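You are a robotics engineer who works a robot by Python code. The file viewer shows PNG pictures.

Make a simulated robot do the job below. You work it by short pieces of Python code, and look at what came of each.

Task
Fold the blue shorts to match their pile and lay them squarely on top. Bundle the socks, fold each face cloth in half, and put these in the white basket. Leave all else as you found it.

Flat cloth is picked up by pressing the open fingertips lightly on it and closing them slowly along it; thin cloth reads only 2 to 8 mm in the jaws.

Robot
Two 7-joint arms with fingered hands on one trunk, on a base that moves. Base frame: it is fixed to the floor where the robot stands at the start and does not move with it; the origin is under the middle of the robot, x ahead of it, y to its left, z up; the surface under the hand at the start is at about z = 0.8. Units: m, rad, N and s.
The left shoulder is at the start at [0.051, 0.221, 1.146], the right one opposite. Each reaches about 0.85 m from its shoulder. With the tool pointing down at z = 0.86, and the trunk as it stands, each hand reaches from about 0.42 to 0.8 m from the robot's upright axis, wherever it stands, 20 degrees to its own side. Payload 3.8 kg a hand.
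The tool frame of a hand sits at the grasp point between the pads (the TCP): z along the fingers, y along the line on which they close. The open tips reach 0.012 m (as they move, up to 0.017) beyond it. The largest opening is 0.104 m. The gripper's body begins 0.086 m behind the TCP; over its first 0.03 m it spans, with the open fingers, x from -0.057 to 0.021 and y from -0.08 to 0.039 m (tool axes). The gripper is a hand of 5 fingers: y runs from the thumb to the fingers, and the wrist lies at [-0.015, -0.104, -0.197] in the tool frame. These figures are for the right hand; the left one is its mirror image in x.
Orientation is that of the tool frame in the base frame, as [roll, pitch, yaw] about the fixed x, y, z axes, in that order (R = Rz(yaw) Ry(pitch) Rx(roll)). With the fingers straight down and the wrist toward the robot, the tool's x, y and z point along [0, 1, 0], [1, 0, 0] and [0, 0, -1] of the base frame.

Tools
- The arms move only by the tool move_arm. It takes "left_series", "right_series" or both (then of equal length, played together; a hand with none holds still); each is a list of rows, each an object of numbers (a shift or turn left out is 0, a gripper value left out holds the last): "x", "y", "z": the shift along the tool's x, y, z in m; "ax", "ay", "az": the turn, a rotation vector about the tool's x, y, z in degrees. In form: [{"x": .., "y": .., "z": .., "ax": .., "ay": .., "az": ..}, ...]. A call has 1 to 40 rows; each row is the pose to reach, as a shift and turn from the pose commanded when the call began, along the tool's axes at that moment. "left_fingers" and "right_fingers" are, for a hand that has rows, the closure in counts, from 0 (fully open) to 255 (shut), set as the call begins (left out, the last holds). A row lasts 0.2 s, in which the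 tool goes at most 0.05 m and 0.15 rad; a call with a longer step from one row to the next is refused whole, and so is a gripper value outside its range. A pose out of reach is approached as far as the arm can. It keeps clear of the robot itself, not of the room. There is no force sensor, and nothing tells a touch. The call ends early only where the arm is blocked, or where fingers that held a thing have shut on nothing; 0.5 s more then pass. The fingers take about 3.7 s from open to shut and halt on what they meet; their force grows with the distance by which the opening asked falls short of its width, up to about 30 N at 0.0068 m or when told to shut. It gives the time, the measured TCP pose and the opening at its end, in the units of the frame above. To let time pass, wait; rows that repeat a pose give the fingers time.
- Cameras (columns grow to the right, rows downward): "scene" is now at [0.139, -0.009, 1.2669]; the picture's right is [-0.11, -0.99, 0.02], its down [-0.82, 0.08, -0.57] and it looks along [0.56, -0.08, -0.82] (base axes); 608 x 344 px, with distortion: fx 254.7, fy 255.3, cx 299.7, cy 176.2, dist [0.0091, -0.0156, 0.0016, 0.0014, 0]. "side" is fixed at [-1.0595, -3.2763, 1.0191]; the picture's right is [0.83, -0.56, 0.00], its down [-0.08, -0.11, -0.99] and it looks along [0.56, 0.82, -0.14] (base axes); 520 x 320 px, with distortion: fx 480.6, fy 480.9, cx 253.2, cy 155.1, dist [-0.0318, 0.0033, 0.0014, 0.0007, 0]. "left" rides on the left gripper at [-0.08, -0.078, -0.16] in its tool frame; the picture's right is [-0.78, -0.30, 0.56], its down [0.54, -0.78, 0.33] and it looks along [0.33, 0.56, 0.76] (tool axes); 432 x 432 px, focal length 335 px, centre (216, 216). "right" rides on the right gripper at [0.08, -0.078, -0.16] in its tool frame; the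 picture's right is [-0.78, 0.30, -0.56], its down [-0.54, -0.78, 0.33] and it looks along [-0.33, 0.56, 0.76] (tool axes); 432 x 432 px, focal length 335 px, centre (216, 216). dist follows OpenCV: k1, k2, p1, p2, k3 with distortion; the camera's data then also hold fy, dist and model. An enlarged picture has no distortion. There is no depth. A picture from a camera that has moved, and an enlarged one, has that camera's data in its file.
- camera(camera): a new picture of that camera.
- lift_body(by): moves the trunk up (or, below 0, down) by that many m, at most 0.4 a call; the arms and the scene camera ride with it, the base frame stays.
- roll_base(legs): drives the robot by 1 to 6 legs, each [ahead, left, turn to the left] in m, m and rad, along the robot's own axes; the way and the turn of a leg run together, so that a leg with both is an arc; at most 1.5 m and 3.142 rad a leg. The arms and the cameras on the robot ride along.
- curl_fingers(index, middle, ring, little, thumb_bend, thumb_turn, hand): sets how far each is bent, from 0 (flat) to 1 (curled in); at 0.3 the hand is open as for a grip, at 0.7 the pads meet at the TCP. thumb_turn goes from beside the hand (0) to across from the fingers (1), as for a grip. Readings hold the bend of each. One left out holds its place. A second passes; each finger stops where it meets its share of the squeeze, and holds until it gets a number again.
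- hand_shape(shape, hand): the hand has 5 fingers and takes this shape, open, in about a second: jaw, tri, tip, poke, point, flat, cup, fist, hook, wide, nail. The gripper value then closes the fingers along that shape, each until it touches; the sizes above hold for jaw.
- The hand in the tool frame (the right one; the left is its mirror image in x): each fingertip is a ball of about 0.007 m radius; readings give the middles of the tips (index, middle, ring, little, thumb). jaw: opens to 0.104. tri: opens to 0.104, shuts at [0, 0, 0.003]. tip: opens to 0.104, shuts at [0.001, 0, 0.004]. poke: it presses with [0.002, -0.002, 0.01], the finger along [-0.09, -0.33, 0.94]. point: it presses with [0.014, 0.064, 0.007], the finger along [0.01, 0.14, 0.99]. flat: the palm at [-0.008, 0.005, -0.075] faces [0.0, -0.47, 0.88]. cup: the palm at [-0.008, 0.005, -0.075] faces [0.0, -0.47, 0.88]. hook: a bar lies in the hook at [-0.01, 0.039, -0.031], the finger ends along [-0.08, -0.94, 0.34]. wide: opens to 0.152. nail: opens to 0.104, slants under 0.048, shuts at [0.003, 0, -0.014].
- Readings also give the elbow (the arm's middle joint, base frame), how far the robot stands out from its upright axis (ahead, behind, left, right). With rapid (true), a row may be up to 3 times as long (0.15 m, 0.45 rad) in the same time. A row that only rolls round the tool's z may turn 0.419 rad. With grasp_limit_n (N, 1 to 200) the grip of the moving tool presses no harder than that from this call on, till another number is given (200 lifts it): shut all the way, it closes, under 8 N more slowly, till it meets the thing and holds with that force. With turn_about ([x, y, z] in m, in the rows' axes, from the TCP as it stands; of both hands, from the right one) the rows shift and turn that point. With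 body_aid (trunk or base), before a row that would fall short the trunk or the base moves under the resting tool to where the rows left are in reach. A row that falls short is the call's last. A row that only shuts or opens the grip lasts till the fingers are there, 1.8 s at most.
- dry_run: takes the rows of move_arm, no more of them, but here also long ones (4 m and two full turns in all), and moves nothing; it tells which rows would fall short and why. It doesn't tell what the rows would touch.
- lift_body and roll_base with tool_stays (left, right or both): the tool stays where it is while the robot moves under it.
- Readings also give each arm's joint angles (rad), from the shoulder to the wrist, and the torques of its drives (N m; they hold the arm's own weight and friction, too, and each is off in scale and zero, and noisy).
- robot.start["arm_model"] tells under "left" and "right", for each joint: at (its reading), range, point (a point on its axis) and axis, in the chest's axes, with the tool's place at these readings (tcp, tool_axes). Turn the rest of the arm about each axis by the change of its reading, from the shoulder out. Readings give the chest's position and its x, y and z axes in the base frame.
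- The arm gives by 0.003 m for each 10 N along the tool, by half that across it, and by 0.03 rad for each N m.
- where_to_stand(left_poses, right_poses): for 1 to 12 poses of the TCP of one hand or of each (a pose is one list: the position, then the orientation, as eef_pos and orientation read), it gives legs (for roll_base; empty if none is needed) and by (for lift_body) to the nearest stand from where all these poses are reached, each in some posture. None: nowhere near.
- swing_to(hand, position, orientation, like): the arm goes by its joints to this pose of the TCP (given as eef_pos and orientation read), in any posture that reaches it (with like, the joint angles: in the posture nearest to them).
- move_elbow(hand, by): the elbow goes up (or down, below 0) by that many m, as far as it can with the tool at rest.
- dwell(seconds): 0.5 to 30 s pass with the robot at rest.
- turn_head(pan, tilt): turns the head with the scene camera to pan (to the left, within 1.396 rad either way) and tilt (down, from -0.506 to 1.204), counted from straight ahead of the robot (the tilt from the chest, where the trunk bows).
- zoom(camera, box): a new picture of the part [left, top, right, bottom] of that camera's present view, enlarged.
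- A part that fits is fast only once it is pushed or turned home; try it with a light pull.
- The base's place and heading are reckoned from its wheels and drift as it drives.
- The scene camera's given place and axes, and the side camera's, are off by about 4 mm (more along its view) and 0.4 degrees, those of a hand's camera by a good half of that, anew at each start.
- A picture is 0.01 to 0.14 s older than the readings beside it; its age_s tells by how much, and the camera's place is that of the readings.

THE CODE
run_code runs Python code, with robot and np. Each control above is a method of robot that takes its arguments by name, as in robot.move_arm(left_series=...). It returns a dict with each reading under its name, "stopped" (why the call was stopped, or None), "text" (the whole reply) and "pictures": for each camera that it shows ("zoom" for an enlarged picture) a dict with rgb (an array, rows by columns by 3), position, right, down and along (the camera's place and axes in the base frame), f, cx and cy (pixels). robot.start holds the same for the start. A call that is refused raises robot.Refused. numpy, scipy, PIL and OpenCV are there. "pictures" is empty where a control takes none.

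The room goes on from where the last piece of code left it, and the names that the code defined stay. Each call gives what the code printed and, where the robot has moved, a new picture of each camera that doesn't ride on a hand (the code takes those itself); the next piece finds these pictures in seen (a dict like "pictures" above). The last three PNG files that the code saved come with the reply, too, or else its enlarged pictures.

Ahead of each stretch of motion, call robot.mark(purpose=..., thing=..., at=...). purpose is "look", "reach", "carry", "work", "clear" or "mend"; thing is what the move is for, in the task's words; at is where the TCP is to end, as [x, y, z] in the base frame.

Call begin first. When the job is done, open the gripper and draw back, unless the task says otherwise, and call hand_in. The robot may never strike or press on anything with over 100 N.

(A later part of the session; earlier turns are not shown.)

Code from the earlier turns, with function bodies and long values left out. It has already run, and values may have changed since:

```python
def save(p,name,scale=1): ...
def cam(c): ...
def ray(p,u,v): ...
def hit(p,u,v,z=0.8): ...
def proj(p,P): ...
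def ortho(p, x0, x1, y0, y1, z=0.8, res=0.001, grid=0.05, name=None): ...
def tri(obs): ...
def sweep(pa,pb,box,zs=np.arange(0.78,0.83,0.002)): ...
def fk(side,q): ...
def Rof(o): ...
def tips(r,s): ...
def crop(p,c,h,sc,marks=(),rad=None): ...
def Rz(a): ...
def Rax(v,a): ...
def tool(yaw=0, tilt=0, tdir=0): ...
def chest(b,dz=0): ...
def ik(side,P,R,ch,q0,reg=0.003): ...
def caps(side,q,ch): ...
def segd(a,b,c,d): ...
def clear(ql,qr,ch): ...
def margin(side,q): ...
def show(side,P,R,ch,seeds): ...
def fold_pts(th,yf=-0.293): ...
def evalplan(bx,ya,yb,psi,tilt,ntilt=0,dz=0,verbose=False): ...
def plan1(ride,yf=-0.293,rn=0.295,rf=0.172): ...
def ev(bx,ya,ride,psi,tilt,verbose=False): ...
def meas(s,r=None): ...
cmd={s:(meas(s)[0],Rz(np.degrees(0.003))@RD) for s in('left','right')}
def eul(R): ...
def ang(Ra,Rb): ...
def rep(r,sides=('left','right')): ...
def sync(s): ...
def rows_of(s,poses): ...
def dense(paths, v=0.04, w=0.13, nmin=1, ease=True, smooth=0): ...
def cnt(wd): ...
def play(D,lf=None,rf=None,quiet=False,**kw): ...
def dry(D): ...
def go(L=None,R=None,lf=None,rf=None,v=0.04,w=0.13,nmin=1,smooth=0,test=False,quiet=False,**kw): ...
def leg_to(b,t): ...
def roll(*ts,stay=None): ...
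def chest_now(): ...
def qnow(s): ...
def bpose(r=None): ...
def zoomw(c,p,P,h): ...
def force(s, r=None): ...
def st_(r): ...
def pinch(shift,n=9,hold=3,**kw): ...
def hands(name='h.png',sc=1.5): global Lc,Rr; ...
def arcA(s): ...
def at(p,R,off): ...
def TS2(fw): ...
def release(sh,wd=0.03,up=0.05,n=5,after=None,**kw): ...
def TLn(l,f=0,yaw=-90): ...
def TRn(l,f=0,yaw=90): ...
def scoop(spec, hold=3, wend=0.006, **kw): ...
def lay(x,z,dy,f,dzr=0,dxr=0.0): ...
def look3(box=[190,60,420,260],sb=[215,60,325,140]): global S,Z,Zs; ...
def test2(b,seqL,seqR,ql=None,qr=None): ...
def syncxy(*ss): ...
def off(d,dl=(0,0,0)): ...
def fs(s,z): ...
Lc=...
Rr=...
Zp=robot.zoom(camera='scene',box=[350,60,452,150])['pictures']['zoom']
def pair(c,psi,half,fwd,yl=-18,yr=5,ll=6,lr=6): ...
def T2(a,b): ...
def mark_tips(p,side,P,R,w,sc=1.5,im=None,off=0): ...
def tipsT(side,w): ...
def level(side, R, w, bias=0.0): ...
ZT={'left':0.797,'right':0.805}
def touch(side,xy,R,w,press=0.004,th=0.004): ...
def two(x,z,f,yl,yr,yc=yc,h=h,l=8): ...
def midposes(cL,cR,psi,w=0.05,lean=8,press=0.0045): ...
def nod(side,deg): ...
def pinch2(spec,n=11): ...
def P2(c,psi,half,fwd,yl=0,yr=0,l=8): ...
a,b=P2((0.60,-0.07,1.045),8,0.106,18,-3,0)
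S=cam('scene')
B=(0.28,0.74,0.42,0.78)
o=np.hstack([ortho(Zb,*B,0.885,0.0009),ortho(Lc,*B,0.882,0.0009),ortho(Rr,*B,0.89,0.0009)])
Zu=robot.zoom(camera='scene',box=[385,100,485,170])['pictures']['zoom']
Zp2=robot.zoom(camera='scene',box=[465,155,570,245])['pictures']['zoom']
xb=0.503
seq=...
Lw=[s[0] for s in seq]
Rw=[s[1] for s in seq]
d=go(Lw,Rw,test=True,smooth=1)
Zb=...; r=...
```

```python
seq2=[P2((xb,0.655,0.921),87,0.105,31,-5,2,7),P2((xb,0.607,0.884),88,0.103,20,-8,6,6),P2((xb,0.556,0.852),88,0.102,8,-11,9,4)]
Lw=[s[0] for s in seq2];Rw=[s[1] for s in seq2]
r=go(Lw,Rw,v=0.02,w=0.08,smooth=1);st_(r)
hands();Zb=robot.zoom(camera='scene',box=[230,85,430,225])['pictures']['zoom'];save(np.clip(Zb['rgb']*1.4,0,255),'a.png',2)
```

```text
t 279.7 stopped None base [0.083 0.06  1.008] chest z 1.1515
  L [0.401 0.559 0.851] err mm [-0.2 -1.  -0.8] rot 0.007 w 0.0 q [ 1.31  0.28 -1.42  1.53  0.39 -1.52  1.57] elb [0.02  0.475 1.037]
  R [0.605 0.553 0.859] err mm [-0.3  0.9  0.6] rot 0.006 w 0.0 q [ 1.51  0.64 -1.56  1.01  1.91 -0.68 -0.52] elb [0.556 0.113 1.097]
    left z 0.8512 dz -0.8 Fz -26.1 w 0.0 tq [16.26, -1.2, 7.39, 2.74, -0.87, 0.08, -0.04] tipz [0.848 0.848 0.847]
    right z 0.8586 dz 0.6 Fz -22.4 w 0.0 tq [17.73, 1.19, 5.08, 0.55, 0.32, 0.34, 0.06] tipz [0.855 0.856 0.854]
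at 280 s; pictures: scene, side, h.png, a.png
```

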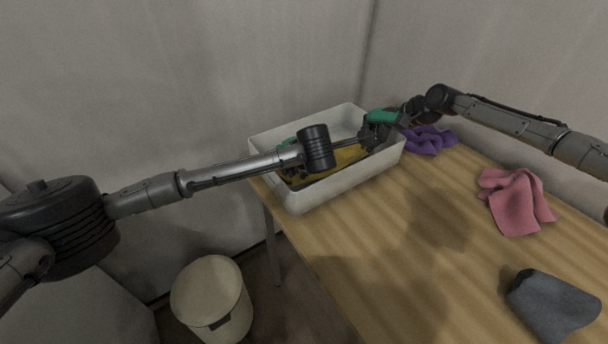

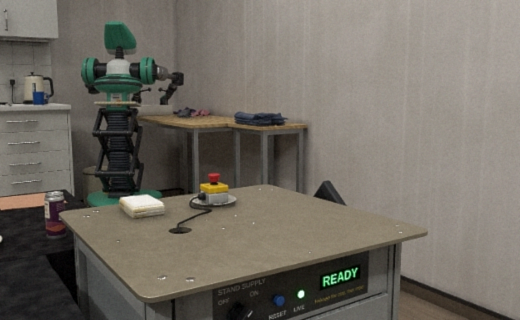

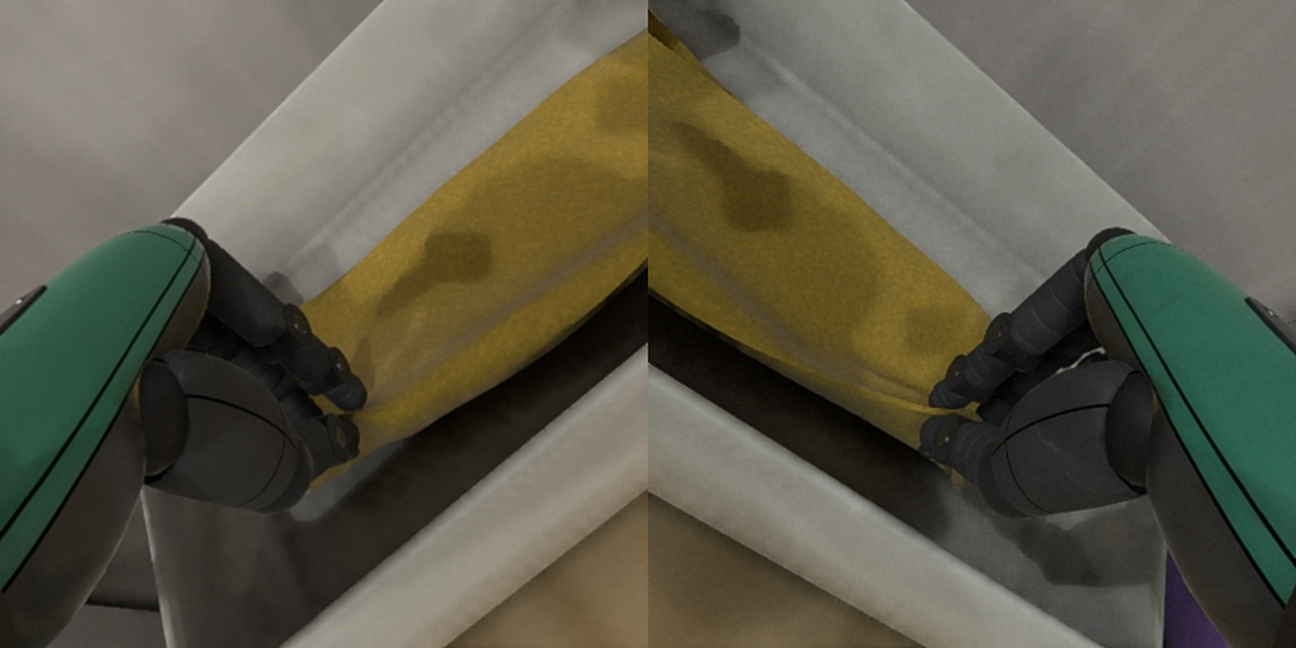

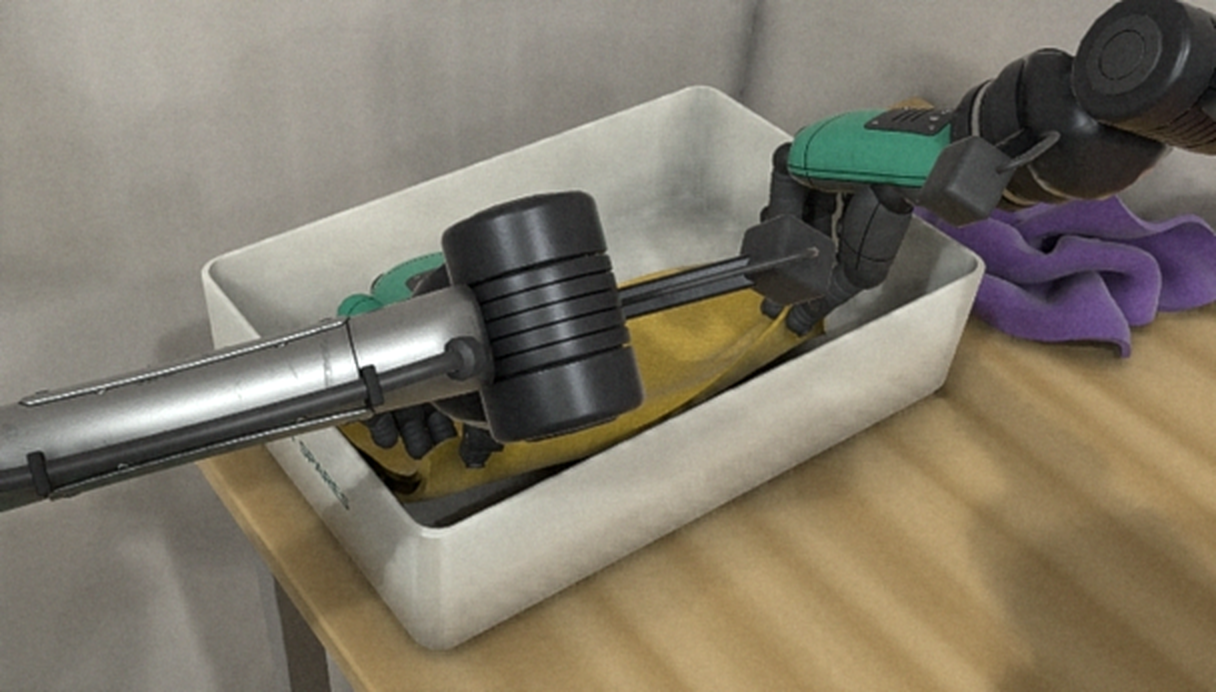

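```python
robot.mark(purpose='clear',thing='yellow face cloth',at=[0.39,0.53,0.95])
def letgo_basket(up=0.075):
    D={}
    for s in cmd:
        P,R=cmd[s]
        D[s]=[(P+[0,-0.002*(i+1),0.0015*(i+1)],R) for i in range(4)]+[(P+[0,-0.008,0.006+up*t],R) for t in (0.15,0.4,0.75,1.0)]
    return D
D=letgo_basket()
# the right hand goes on toward the purple cloth, the left draws back
aL=(np.array([0.33,0.50,0.98]),tool(60,10,60));aR=(np.array([0.68,0.45,0.97]),tool(55,20,50))
keep=dict(cmd)
for s in cmd: cmd[s]=D[s][-2]
D2=dense({'left':[aL],'right':[aR]},v=0.03,w=0.12)
cmd.update(keep)
D={s:D[s][:-1]+D2[s] for s in D}
for s in D:
    P=np.array([p for p,_ in D[s]]);Q=P.copy();Q[5:-1]=0.25*P[4:-2]+0.5*P[5:-1]+0.25*P[6:];D[s]=[(Q[i],D[s][i][1]) for i in range(len(P))]
d=dry(D)
if 'every row is in reach' in d['text']:
    r=play(D,lf=cnt(0.045),rf=cnt(0.045))
    hands();Zb=robot.zoom(camera='scene',box=[230,85,430,225])['pictures']['zoom'];save(np.clip(Zb['rgb']*1.4,0,255),'a.png',2)
    B=(0.30,0.72,0.45,0.75)
    o=np.hstack([ortho(Zb,*B,0.815,0.0008),ortho(Lc,*B,0.812,0.0008),ortho(Rr,*B,0.82,0.0008)]);save(np.clip(o*1.5,0,255),'b.png',1.2)
```

```text
15 rows: every row is in reach
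left fingertips at the last pose, as now bent (base frame): [[0.339, 0.501, 0.976], [0.32, 0.51, 0.976], [0.306, 0.514, 0.98], [0.293, 0.521, 0.992], [0.323, 0.493, 0.975]]
right fingertips at the last pose, as now bent (base frame): [[0.678, 0.46, 0.966], [0.69, 0.446, 0.968], [0.702, 0.436, 0.969], [0.712, 0.425, 0.983], [0.671, 0.447, 0.963]]
t 284.1 stopped None base [0.083 0.06  1.008] chest z 1.1518
  L [0.331 0.5   0.981] err mm [ 0.9 -0.4  0.5] rot 0.004 w 0.0452 q [ 1.42  0.55 -1.26  2.08  0.6  -1.7   1.35] elb [-0.049  0.505  1.08 ]
  R [0.679 0.451 0.97 ] err mm [-0.6  0.6 -0.2] rot 0.002 w 0.0442 q [ 1.81  1.12 -1.76  1.77  0.73 -0.82  1.09] elb [ 0.59  -0.018  1.156]
at 284 s; pictures: scene, side, h.png, a.png, b.png
```

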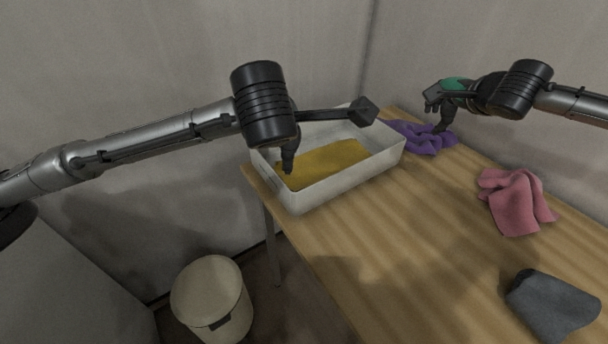

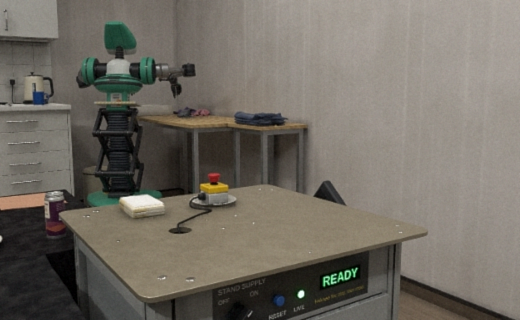

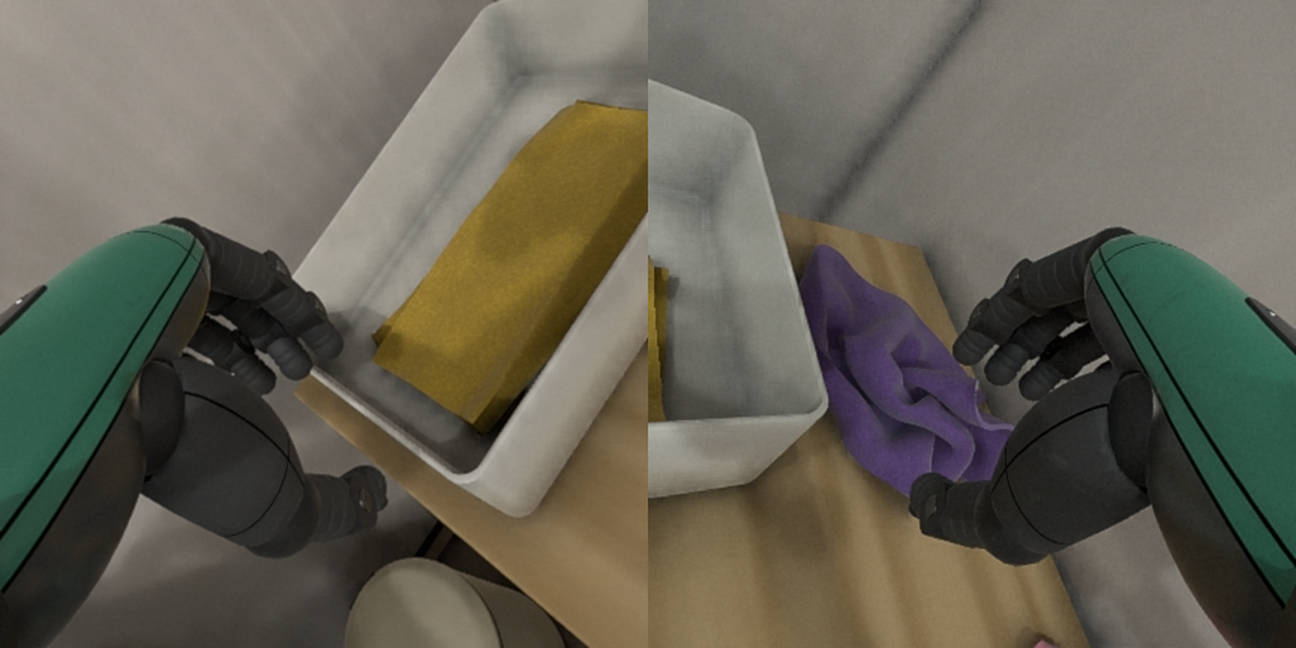

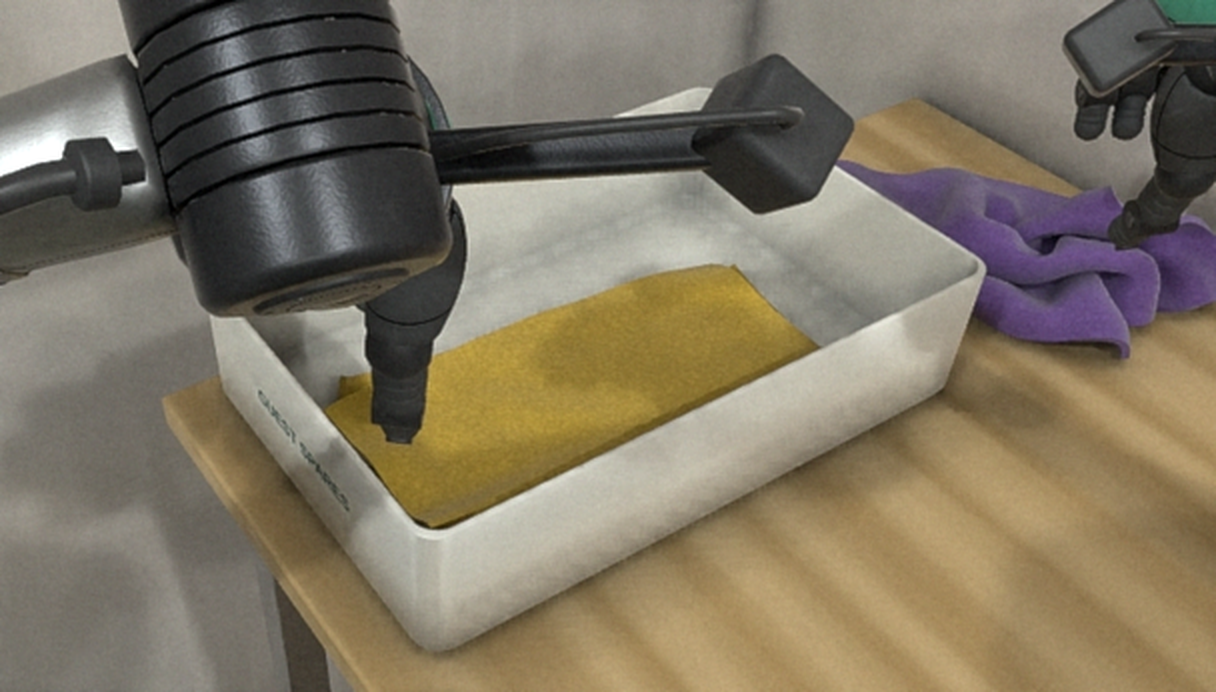

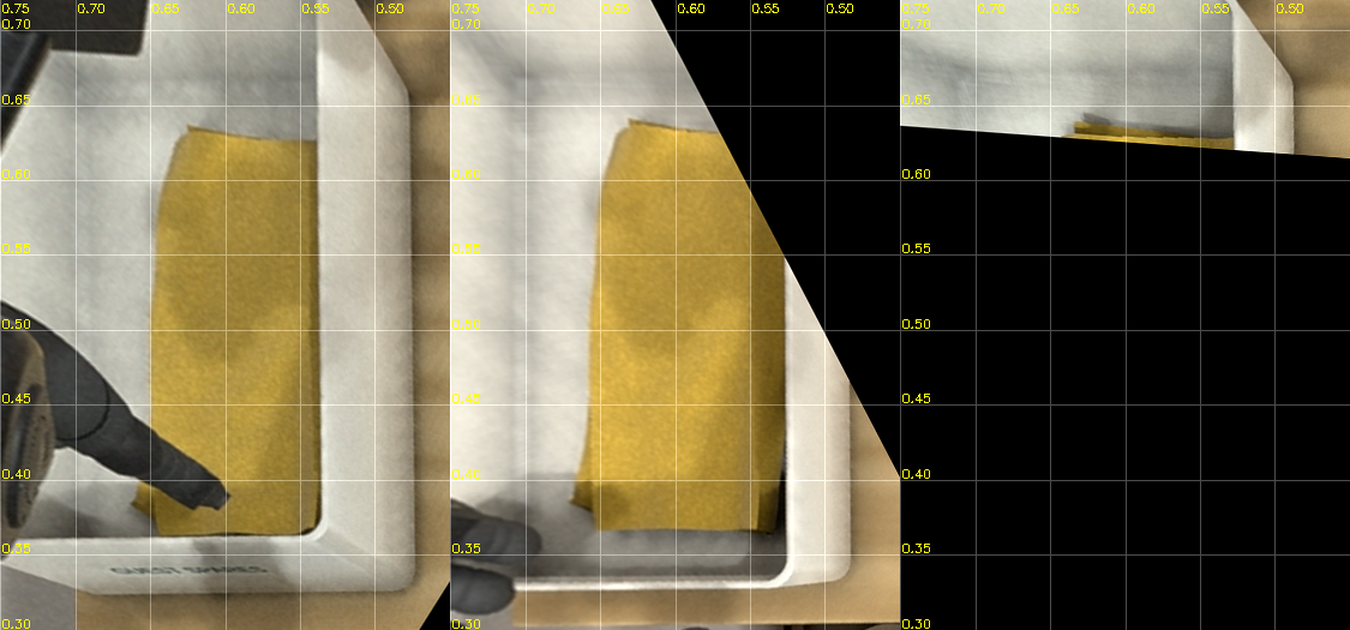

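```python
Z1=robot.zoom(camera='left',box=[330,30,432,132])['pictures']['zoom'];Z2=robot.zoom(camera='left',box=[230,195,342,307])['pictures']['zoom']
save(np.clip(np.hstack([Z1['rgb'],Z2['rgb']])*1.6,0,255),'a.png',1.5)
Zr=robot.zoom(camera='right',box=[85,150,275,340])['pictures']['zoom'];save(np.clip(Zr['rgb']*2.2,0,255),'b.png',2)
Zu2=robot.zoom(camera='scene',box=[370,100,470,170])['pictures']['zoom'];save(np.clip(Zu2['rgb']*1.9,0,255),'c.png',2)
print('P1',tri([(Zu,610/2,566/2),(Zp,106/2,250/2)]),hit(Zu,610/2,566/2,0.803))
print('P1 top',tri([(Zu,608/2,515/2),(Zp,98/2,210/2)]))
print('P2',tri([(Zu,843/2,424/2),(Zp,226/2,117/2)]))
print('kink',tri([(Zu,578/2,221/2),(Zp,42/2,40/2)]))
```

```text
P1 (array([0.834, 0.467, 0.763]), [np.float64(0.000823500631776645), np.float64(0.0008235006317766995)]) [0.781 0.446 0.803]
P1 top (array([0.831, 0.473, 0.782]), [np.float64(0.002169205921777897), np.float64(0.0021692059217780207)])
P2 (array([0.956, 0.471, 0.767]), [np.float64(0.0015500459569789513), np.float64(0.0015500459569787542)])
kink (array([1.108, 0.658, 0.688]), [np.float64(0.001697671174120162), np.float64(0.001697671174120212)])
at 284 s; pictures: a.png, b.png, c.png
```

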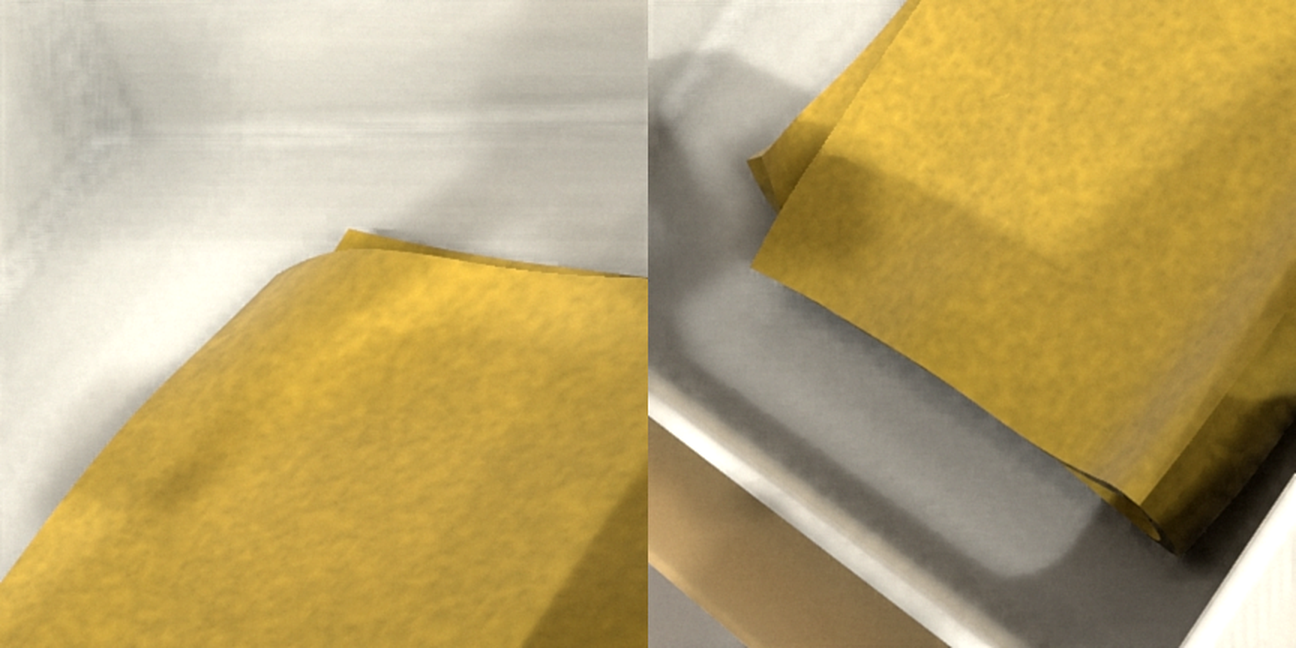

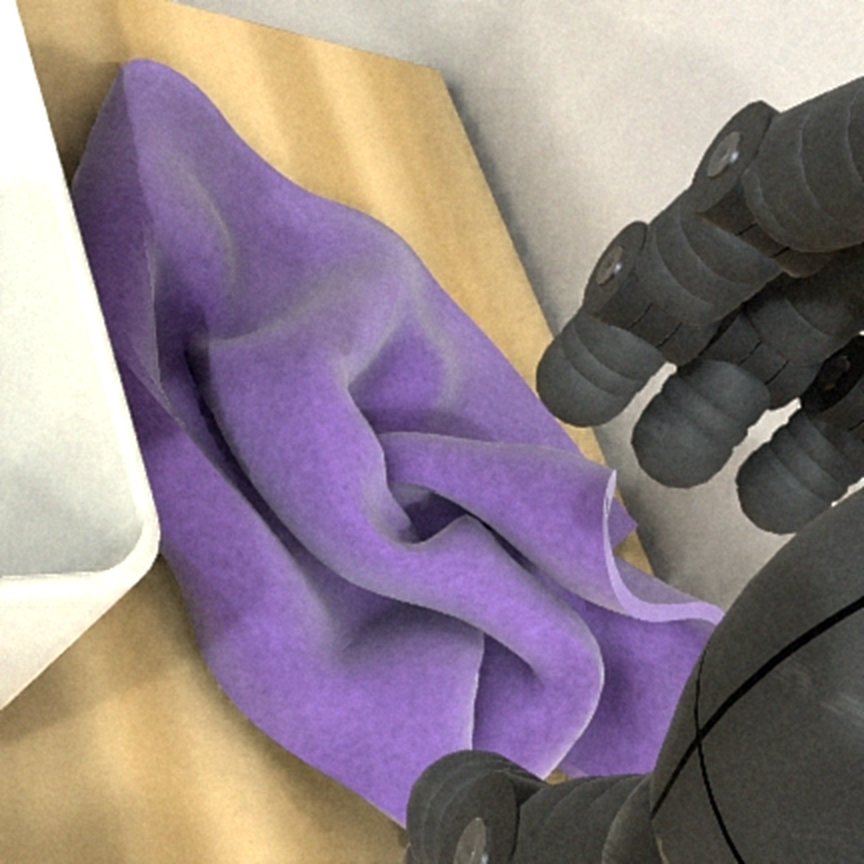

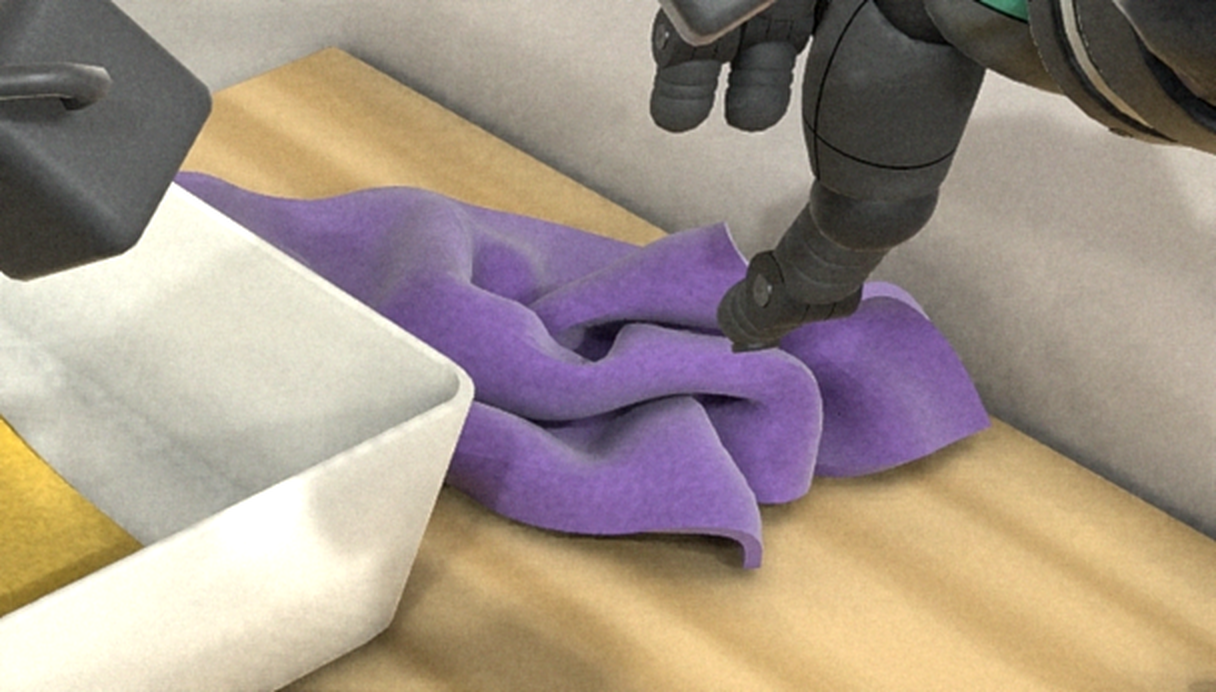

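```python
print('hump',tri([(Zu2,695/2,398/2),(Zr,483/2,630/2)]));print('valley',tri([(Zu2,595/2,455/2),(Zr,340/2,665/2)]));print('kink',tri([(Zu2,726/2,222/2),(Zr,613/2,468/2)]))
RRp=level('right',tool(50),0.045,0.004)
robot.mark(purpose='reach',thing='purple face cloth',at=[0.757,0.462,0.82])
Rw=[((0.752,0.448,0.885),RRp)]
d=go(None,Rw+[((0.757,0.462,0.817),RRp)],test=True)
if 'every row is in reach' in d['text']:
    r=go(None,Rw,v=0.03)
    hands()
    Zr=robot.zoom(camera='right',box=[70,170,290,390])['pictures']['zoom'];save(np.clip(Zr['rgb']*2.2,0,255),'b.png',2)
    B=(0.66,0.92,0.38,0.66)
    o=np.hstack([ortho(Zu,*B,0.82,0.0006),ortho(Rr,*B,0.825,0.0006)]);save(np.clip(o*1.9,0,255),'c.png',1.4)
```

```text
hump (array([0.845, 0.516, 0.793]), [np.float64(0.002303645120639242), np.float64(0.0023036451206391723)])
valley (array([0.781, 0.506, 0.804]), [np.float64(0.0016689724700763885), np.float64(0.0016689724700765043)])
kink (array([0.9  , 0.557, 0.816]), [np.float64(0.0018290146611286329), np.float64(0.0018290146611284973)])
6 rows: every row is in reach
right fingertips at the last pose, as now bent (base frame): [[0.771, 0.49, 0.815], [0.784, 0.479, 0.815], [0.796, 0.469, 0.818], [0.808, 0.46, 0.831], [0.737, 0.44, 0.811]]
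t 286.1 stopped None base [0.083 0.06  1.008] chest z 1.1523
  R [0.751 0.449 0.885] err mm [-1.   1.  -0.4] rot 0.005 w 0.0442 q [ 1.72  0.92 -1.81  1.27  1.17 -0.73  0.74] elb [0.585 0.039 1.141]
at 286 s; pictures: scene, side, h.png, b.png, c.png
```

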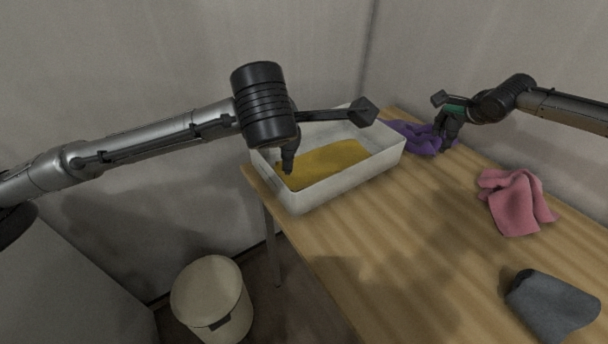

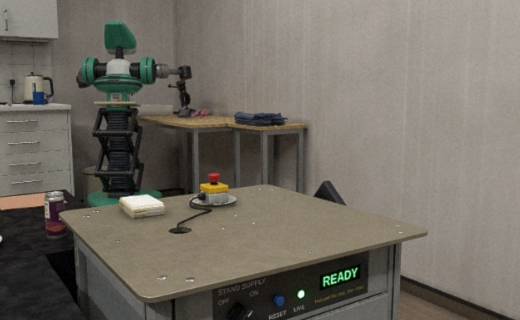

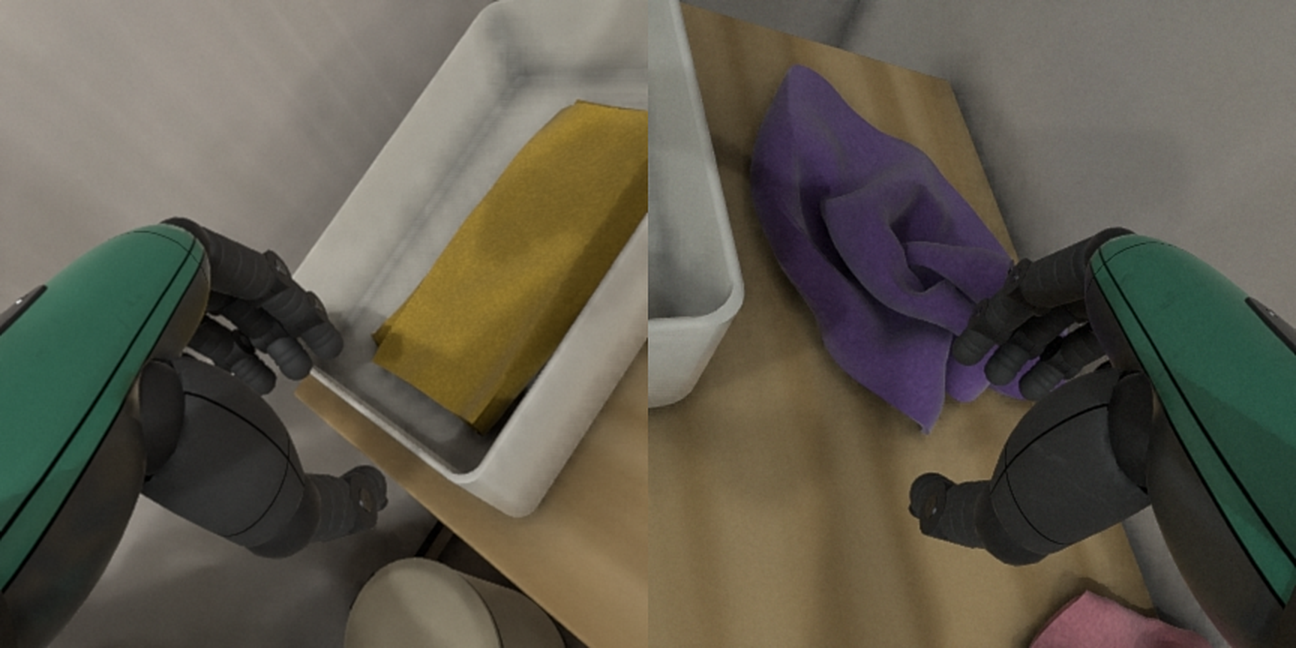

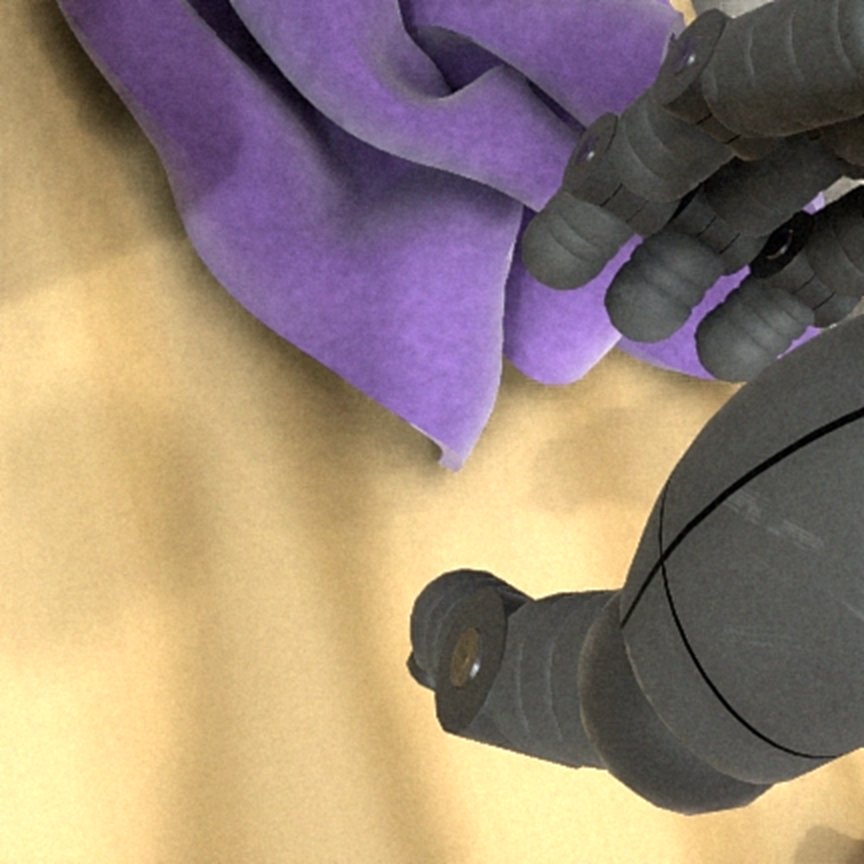

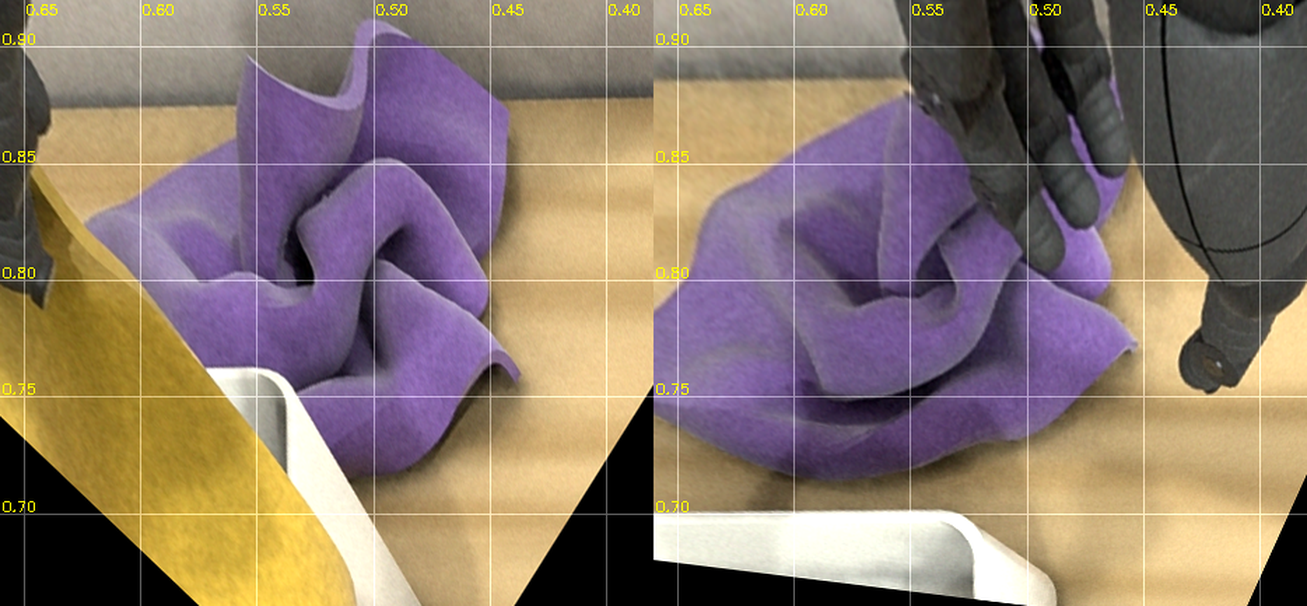

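```python
RRp=level('right',tool(44),0.037,0.004)
z=ZT['right']+0.007-(tipsT('right',0.037)@RRp.T)[3,2]-0.0025
pRp=np.array([0.765,0.480,z]);print(pRp,tipsT('right',0.037)@RRp.T+pRp)
Rw=[(pRp+[-0.002,-0.003,0.03],RRp),(pRp,RRp)]
r=go(None,Rw,rf=cnt(0.037),v=0.02,smooth=1);st_(r)
Ra=cam('right')
robot.mark(purpose='work',thing='purple face cloth',at=pRp.tolist())
r=pinch2({'right':(0.5,0.0)},n=9)
Rr=cam('right');save(np.clip(np.hstack([Ra['rgb'],Rr['rgb']])*1.8,0,255),'h.png',1.5)
```

```text
[0.765 0.48  0.815] [[0.779 0.503 0.814]
 [0.791 0.49  0.814]
 [0.802 0.478 0.817]
 [0.747 0.462 0.81 ]]
t 287.8 stopped None base [0.082 0.059 1.008] chest z 1.1514
  R [0.764 0.482 0.82 ] err mm [-0.8  1.6  5. ] rot 0.006 w 0.036 q [ 1.6   0.71 -1.85  0.98  1.12 -0.62  0.87] elb [0.566 0.097 1.11 ]
    left z 0.9813 dz 1.3 Fz -24.0 w 0.0452 tq [14.14, -0.92, 6.97, 0.95, -0.89, 0.3, -0.03] tipz [0.983 0.983 0.973]
    right z 0.8201 dz 5.0 Fz -14.9 w 0.036 tq [11.49, 0.48, 2.55, -0.51, 0.03, 0.01, 0.02] tipz [0.818 0.819 0.814]
    left z 0.9808 dz 0.8 Fz -24.6 w 0.0452 tq [14.37, -0.89, 7.15, 1.39, -0.9, 0.2, -0.05] tipz [0.982 0.982 0.972]
    right z 0.8191 dz 4.0 Fz -16.4 w 0.0 tq [12.74, 1.48, 2.69, -0.24, 0.04, -0.15, 0.06] tipz [0.816 0.817 0.818]
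right [[0.0059, 0.0055, 0.0034], [-0.0116, 0.0152, 0.0034], [-0.0271, 0.0055, 0.0001], [-0.0436, 0.0067, -0.0121], [-0.0019, 0.0012, 0.0016]] [0.7, 0.65, 0.7, 0.7, 0.7, 1.0]
at 290 s; pictures: scene, side, h.png
```

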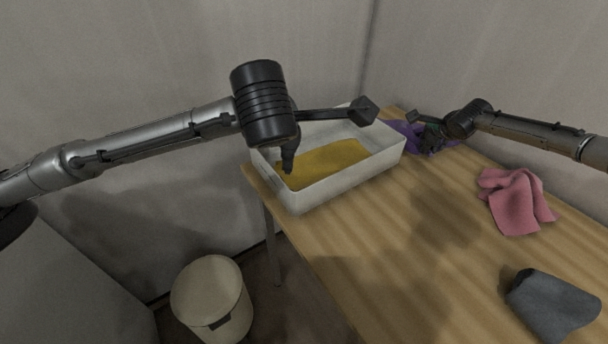

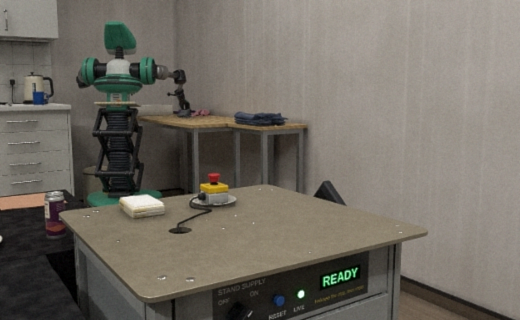

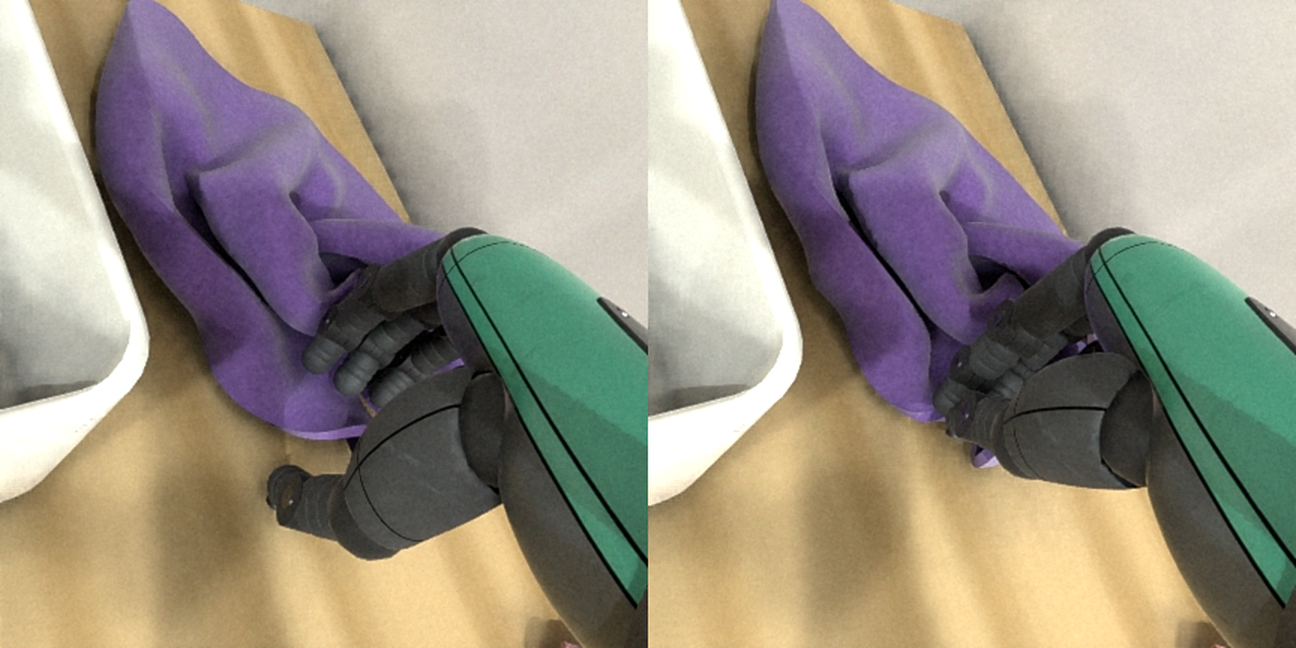

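```python
P,R=cmd['right']
Rw=[(P+[-0.005,-0.01,0.05],R),((0.73,0.43,0.96),tool(48,15,50))]
robot.mark(purpose='work',thing='purple face cloth',at=[0.62,0.30,1.17])
r=go(None,Rw,v=0.03,smooth=1);print(r['right_fingertips'])
hands()
```

```text
t 291.9 stopped None base [0.083 0.06  1.008] chest z 1.1518
  R [0.729 0.431 0.96 ] err mm [-0.6  0.9  0. ] rot 0.004 w 0.0 q [ 1.85  1.11 -1.81  1.62  0.9  -0.81  1.01] elb [ 0.59  -0.016  1.161]
[[0.0048, 0.0001, 0.002], [-0.0123, 0.0182, 0.0038], [-0.0271, 0.0055, 0.0001], [-0.0436, 0.0067, -0.0121], [-0.0043, 0.0068, -0.0003]]
at 292 s; pictures: scene, side, h.png
```

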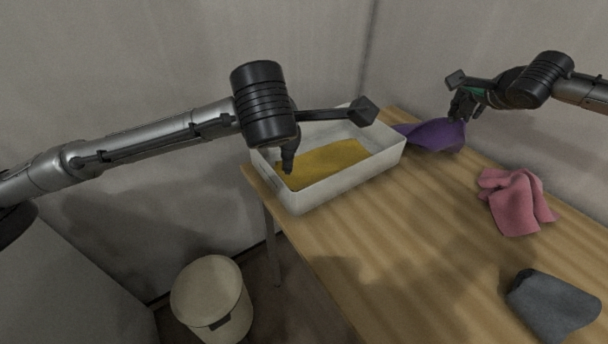

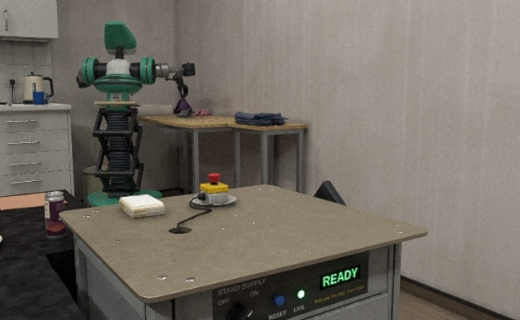

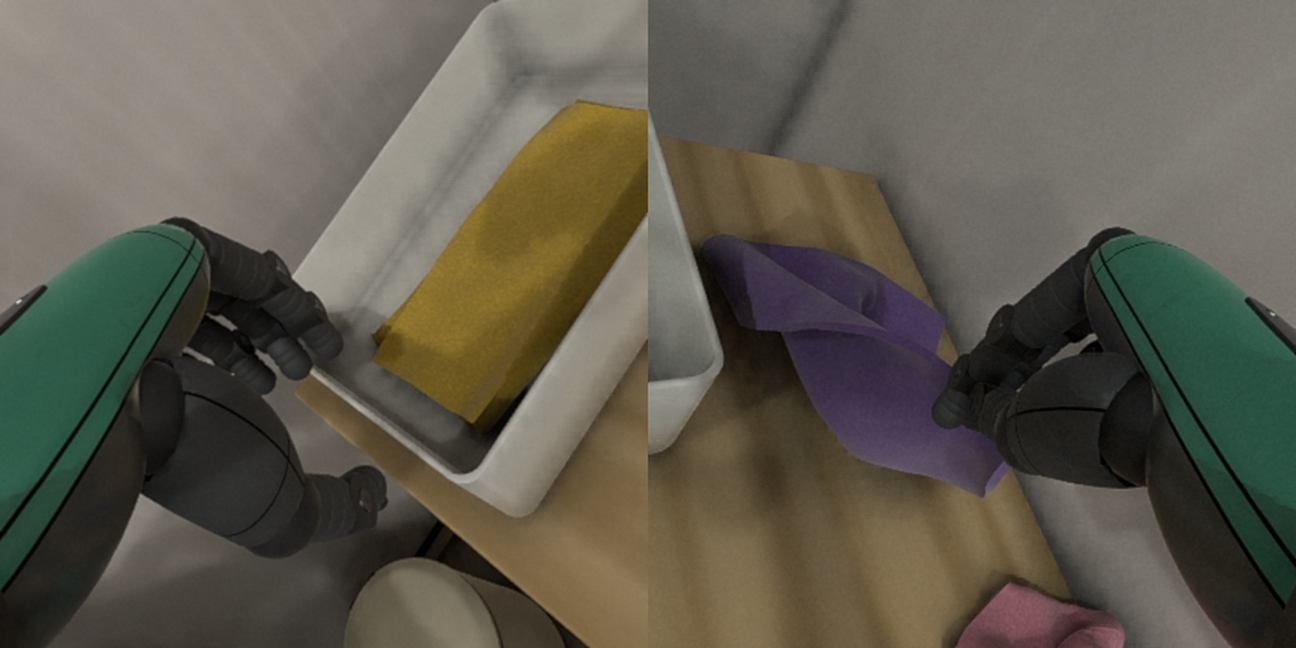

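```python
Rw=[((0.71,0.40,1.06),tool(50,30,55)),((0.62,0.32,1.17),tool(55,45,60))]
Lw=[((0.345,0.48,0.99),tool(55,14,35)),((0.38,0.45,1.0),tool(50,25,-5))]
d=go(Lw,Rw,test=True,smooth=1)
if 'every row is in reach' in d['text']:
    r=go(Lw,Rw,v=0.03,smooth=1);print(r['right_fingertips'])
    hands();S=cam('scene');save(np.clip(S['rgb']*1.5,0,255),'s.png',2)
    Zs=robot.zoom(camera='side',box=[140,45,240,130])['pictures']['zoom'];save(np.clip(Zs['rgb']*1.5,0,255),'a.png',2)
```

```text
8 rows: every row is in reach
left fingertips at the last pose, as now bent (base frame): [[0.403, 0.468, 1.005], [0.392, 0.479, 1.0], [0.379, 0.491, 0.997], [0.365, 0.502, 1.004], [0.364, 0.426, 0.99]]
right fingertips at the last pose, as now bent (base frame): [[0.617, 0.324, 1.168], [0.639, 0.326, 1.179], [0.647, 0.309, 1.171], [0.655, 0.293, 1.18], [0.627, 0.322, 1.174]]
t 295.2 stopped None base [0.083 0.06  1.008] chest z 1.1509
  L [0.38  0.45  1.001] err mm [0.3 0.  0.9] rot 0.006 w 0.0452 q [ 1.31  0.6  -1.17  2.16  0.58 -1.34  1.42] elb [-0.069  0.5    1.054]
  R [0.62  0.321 1.17 ] err mm [ 0.2  1.1 -0.2] rot 0.007 w 0.0 q [ 2.    1.72 -1.5   2.4   0.69 -0.83  1.13] elb [ 0.537 -0.183  1.144]
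[[0.0048, 0.0001, 0.002], [-0.0124, 0.0194, 0.004], [-0.0271, 0.0055, 0.0001], [-0.0436, 0.0067, -0.0121], [-0.0043, 0.0068, -0.0003]]
at 296 s; pictures: scene, side, h.png, s.png, a.png
```

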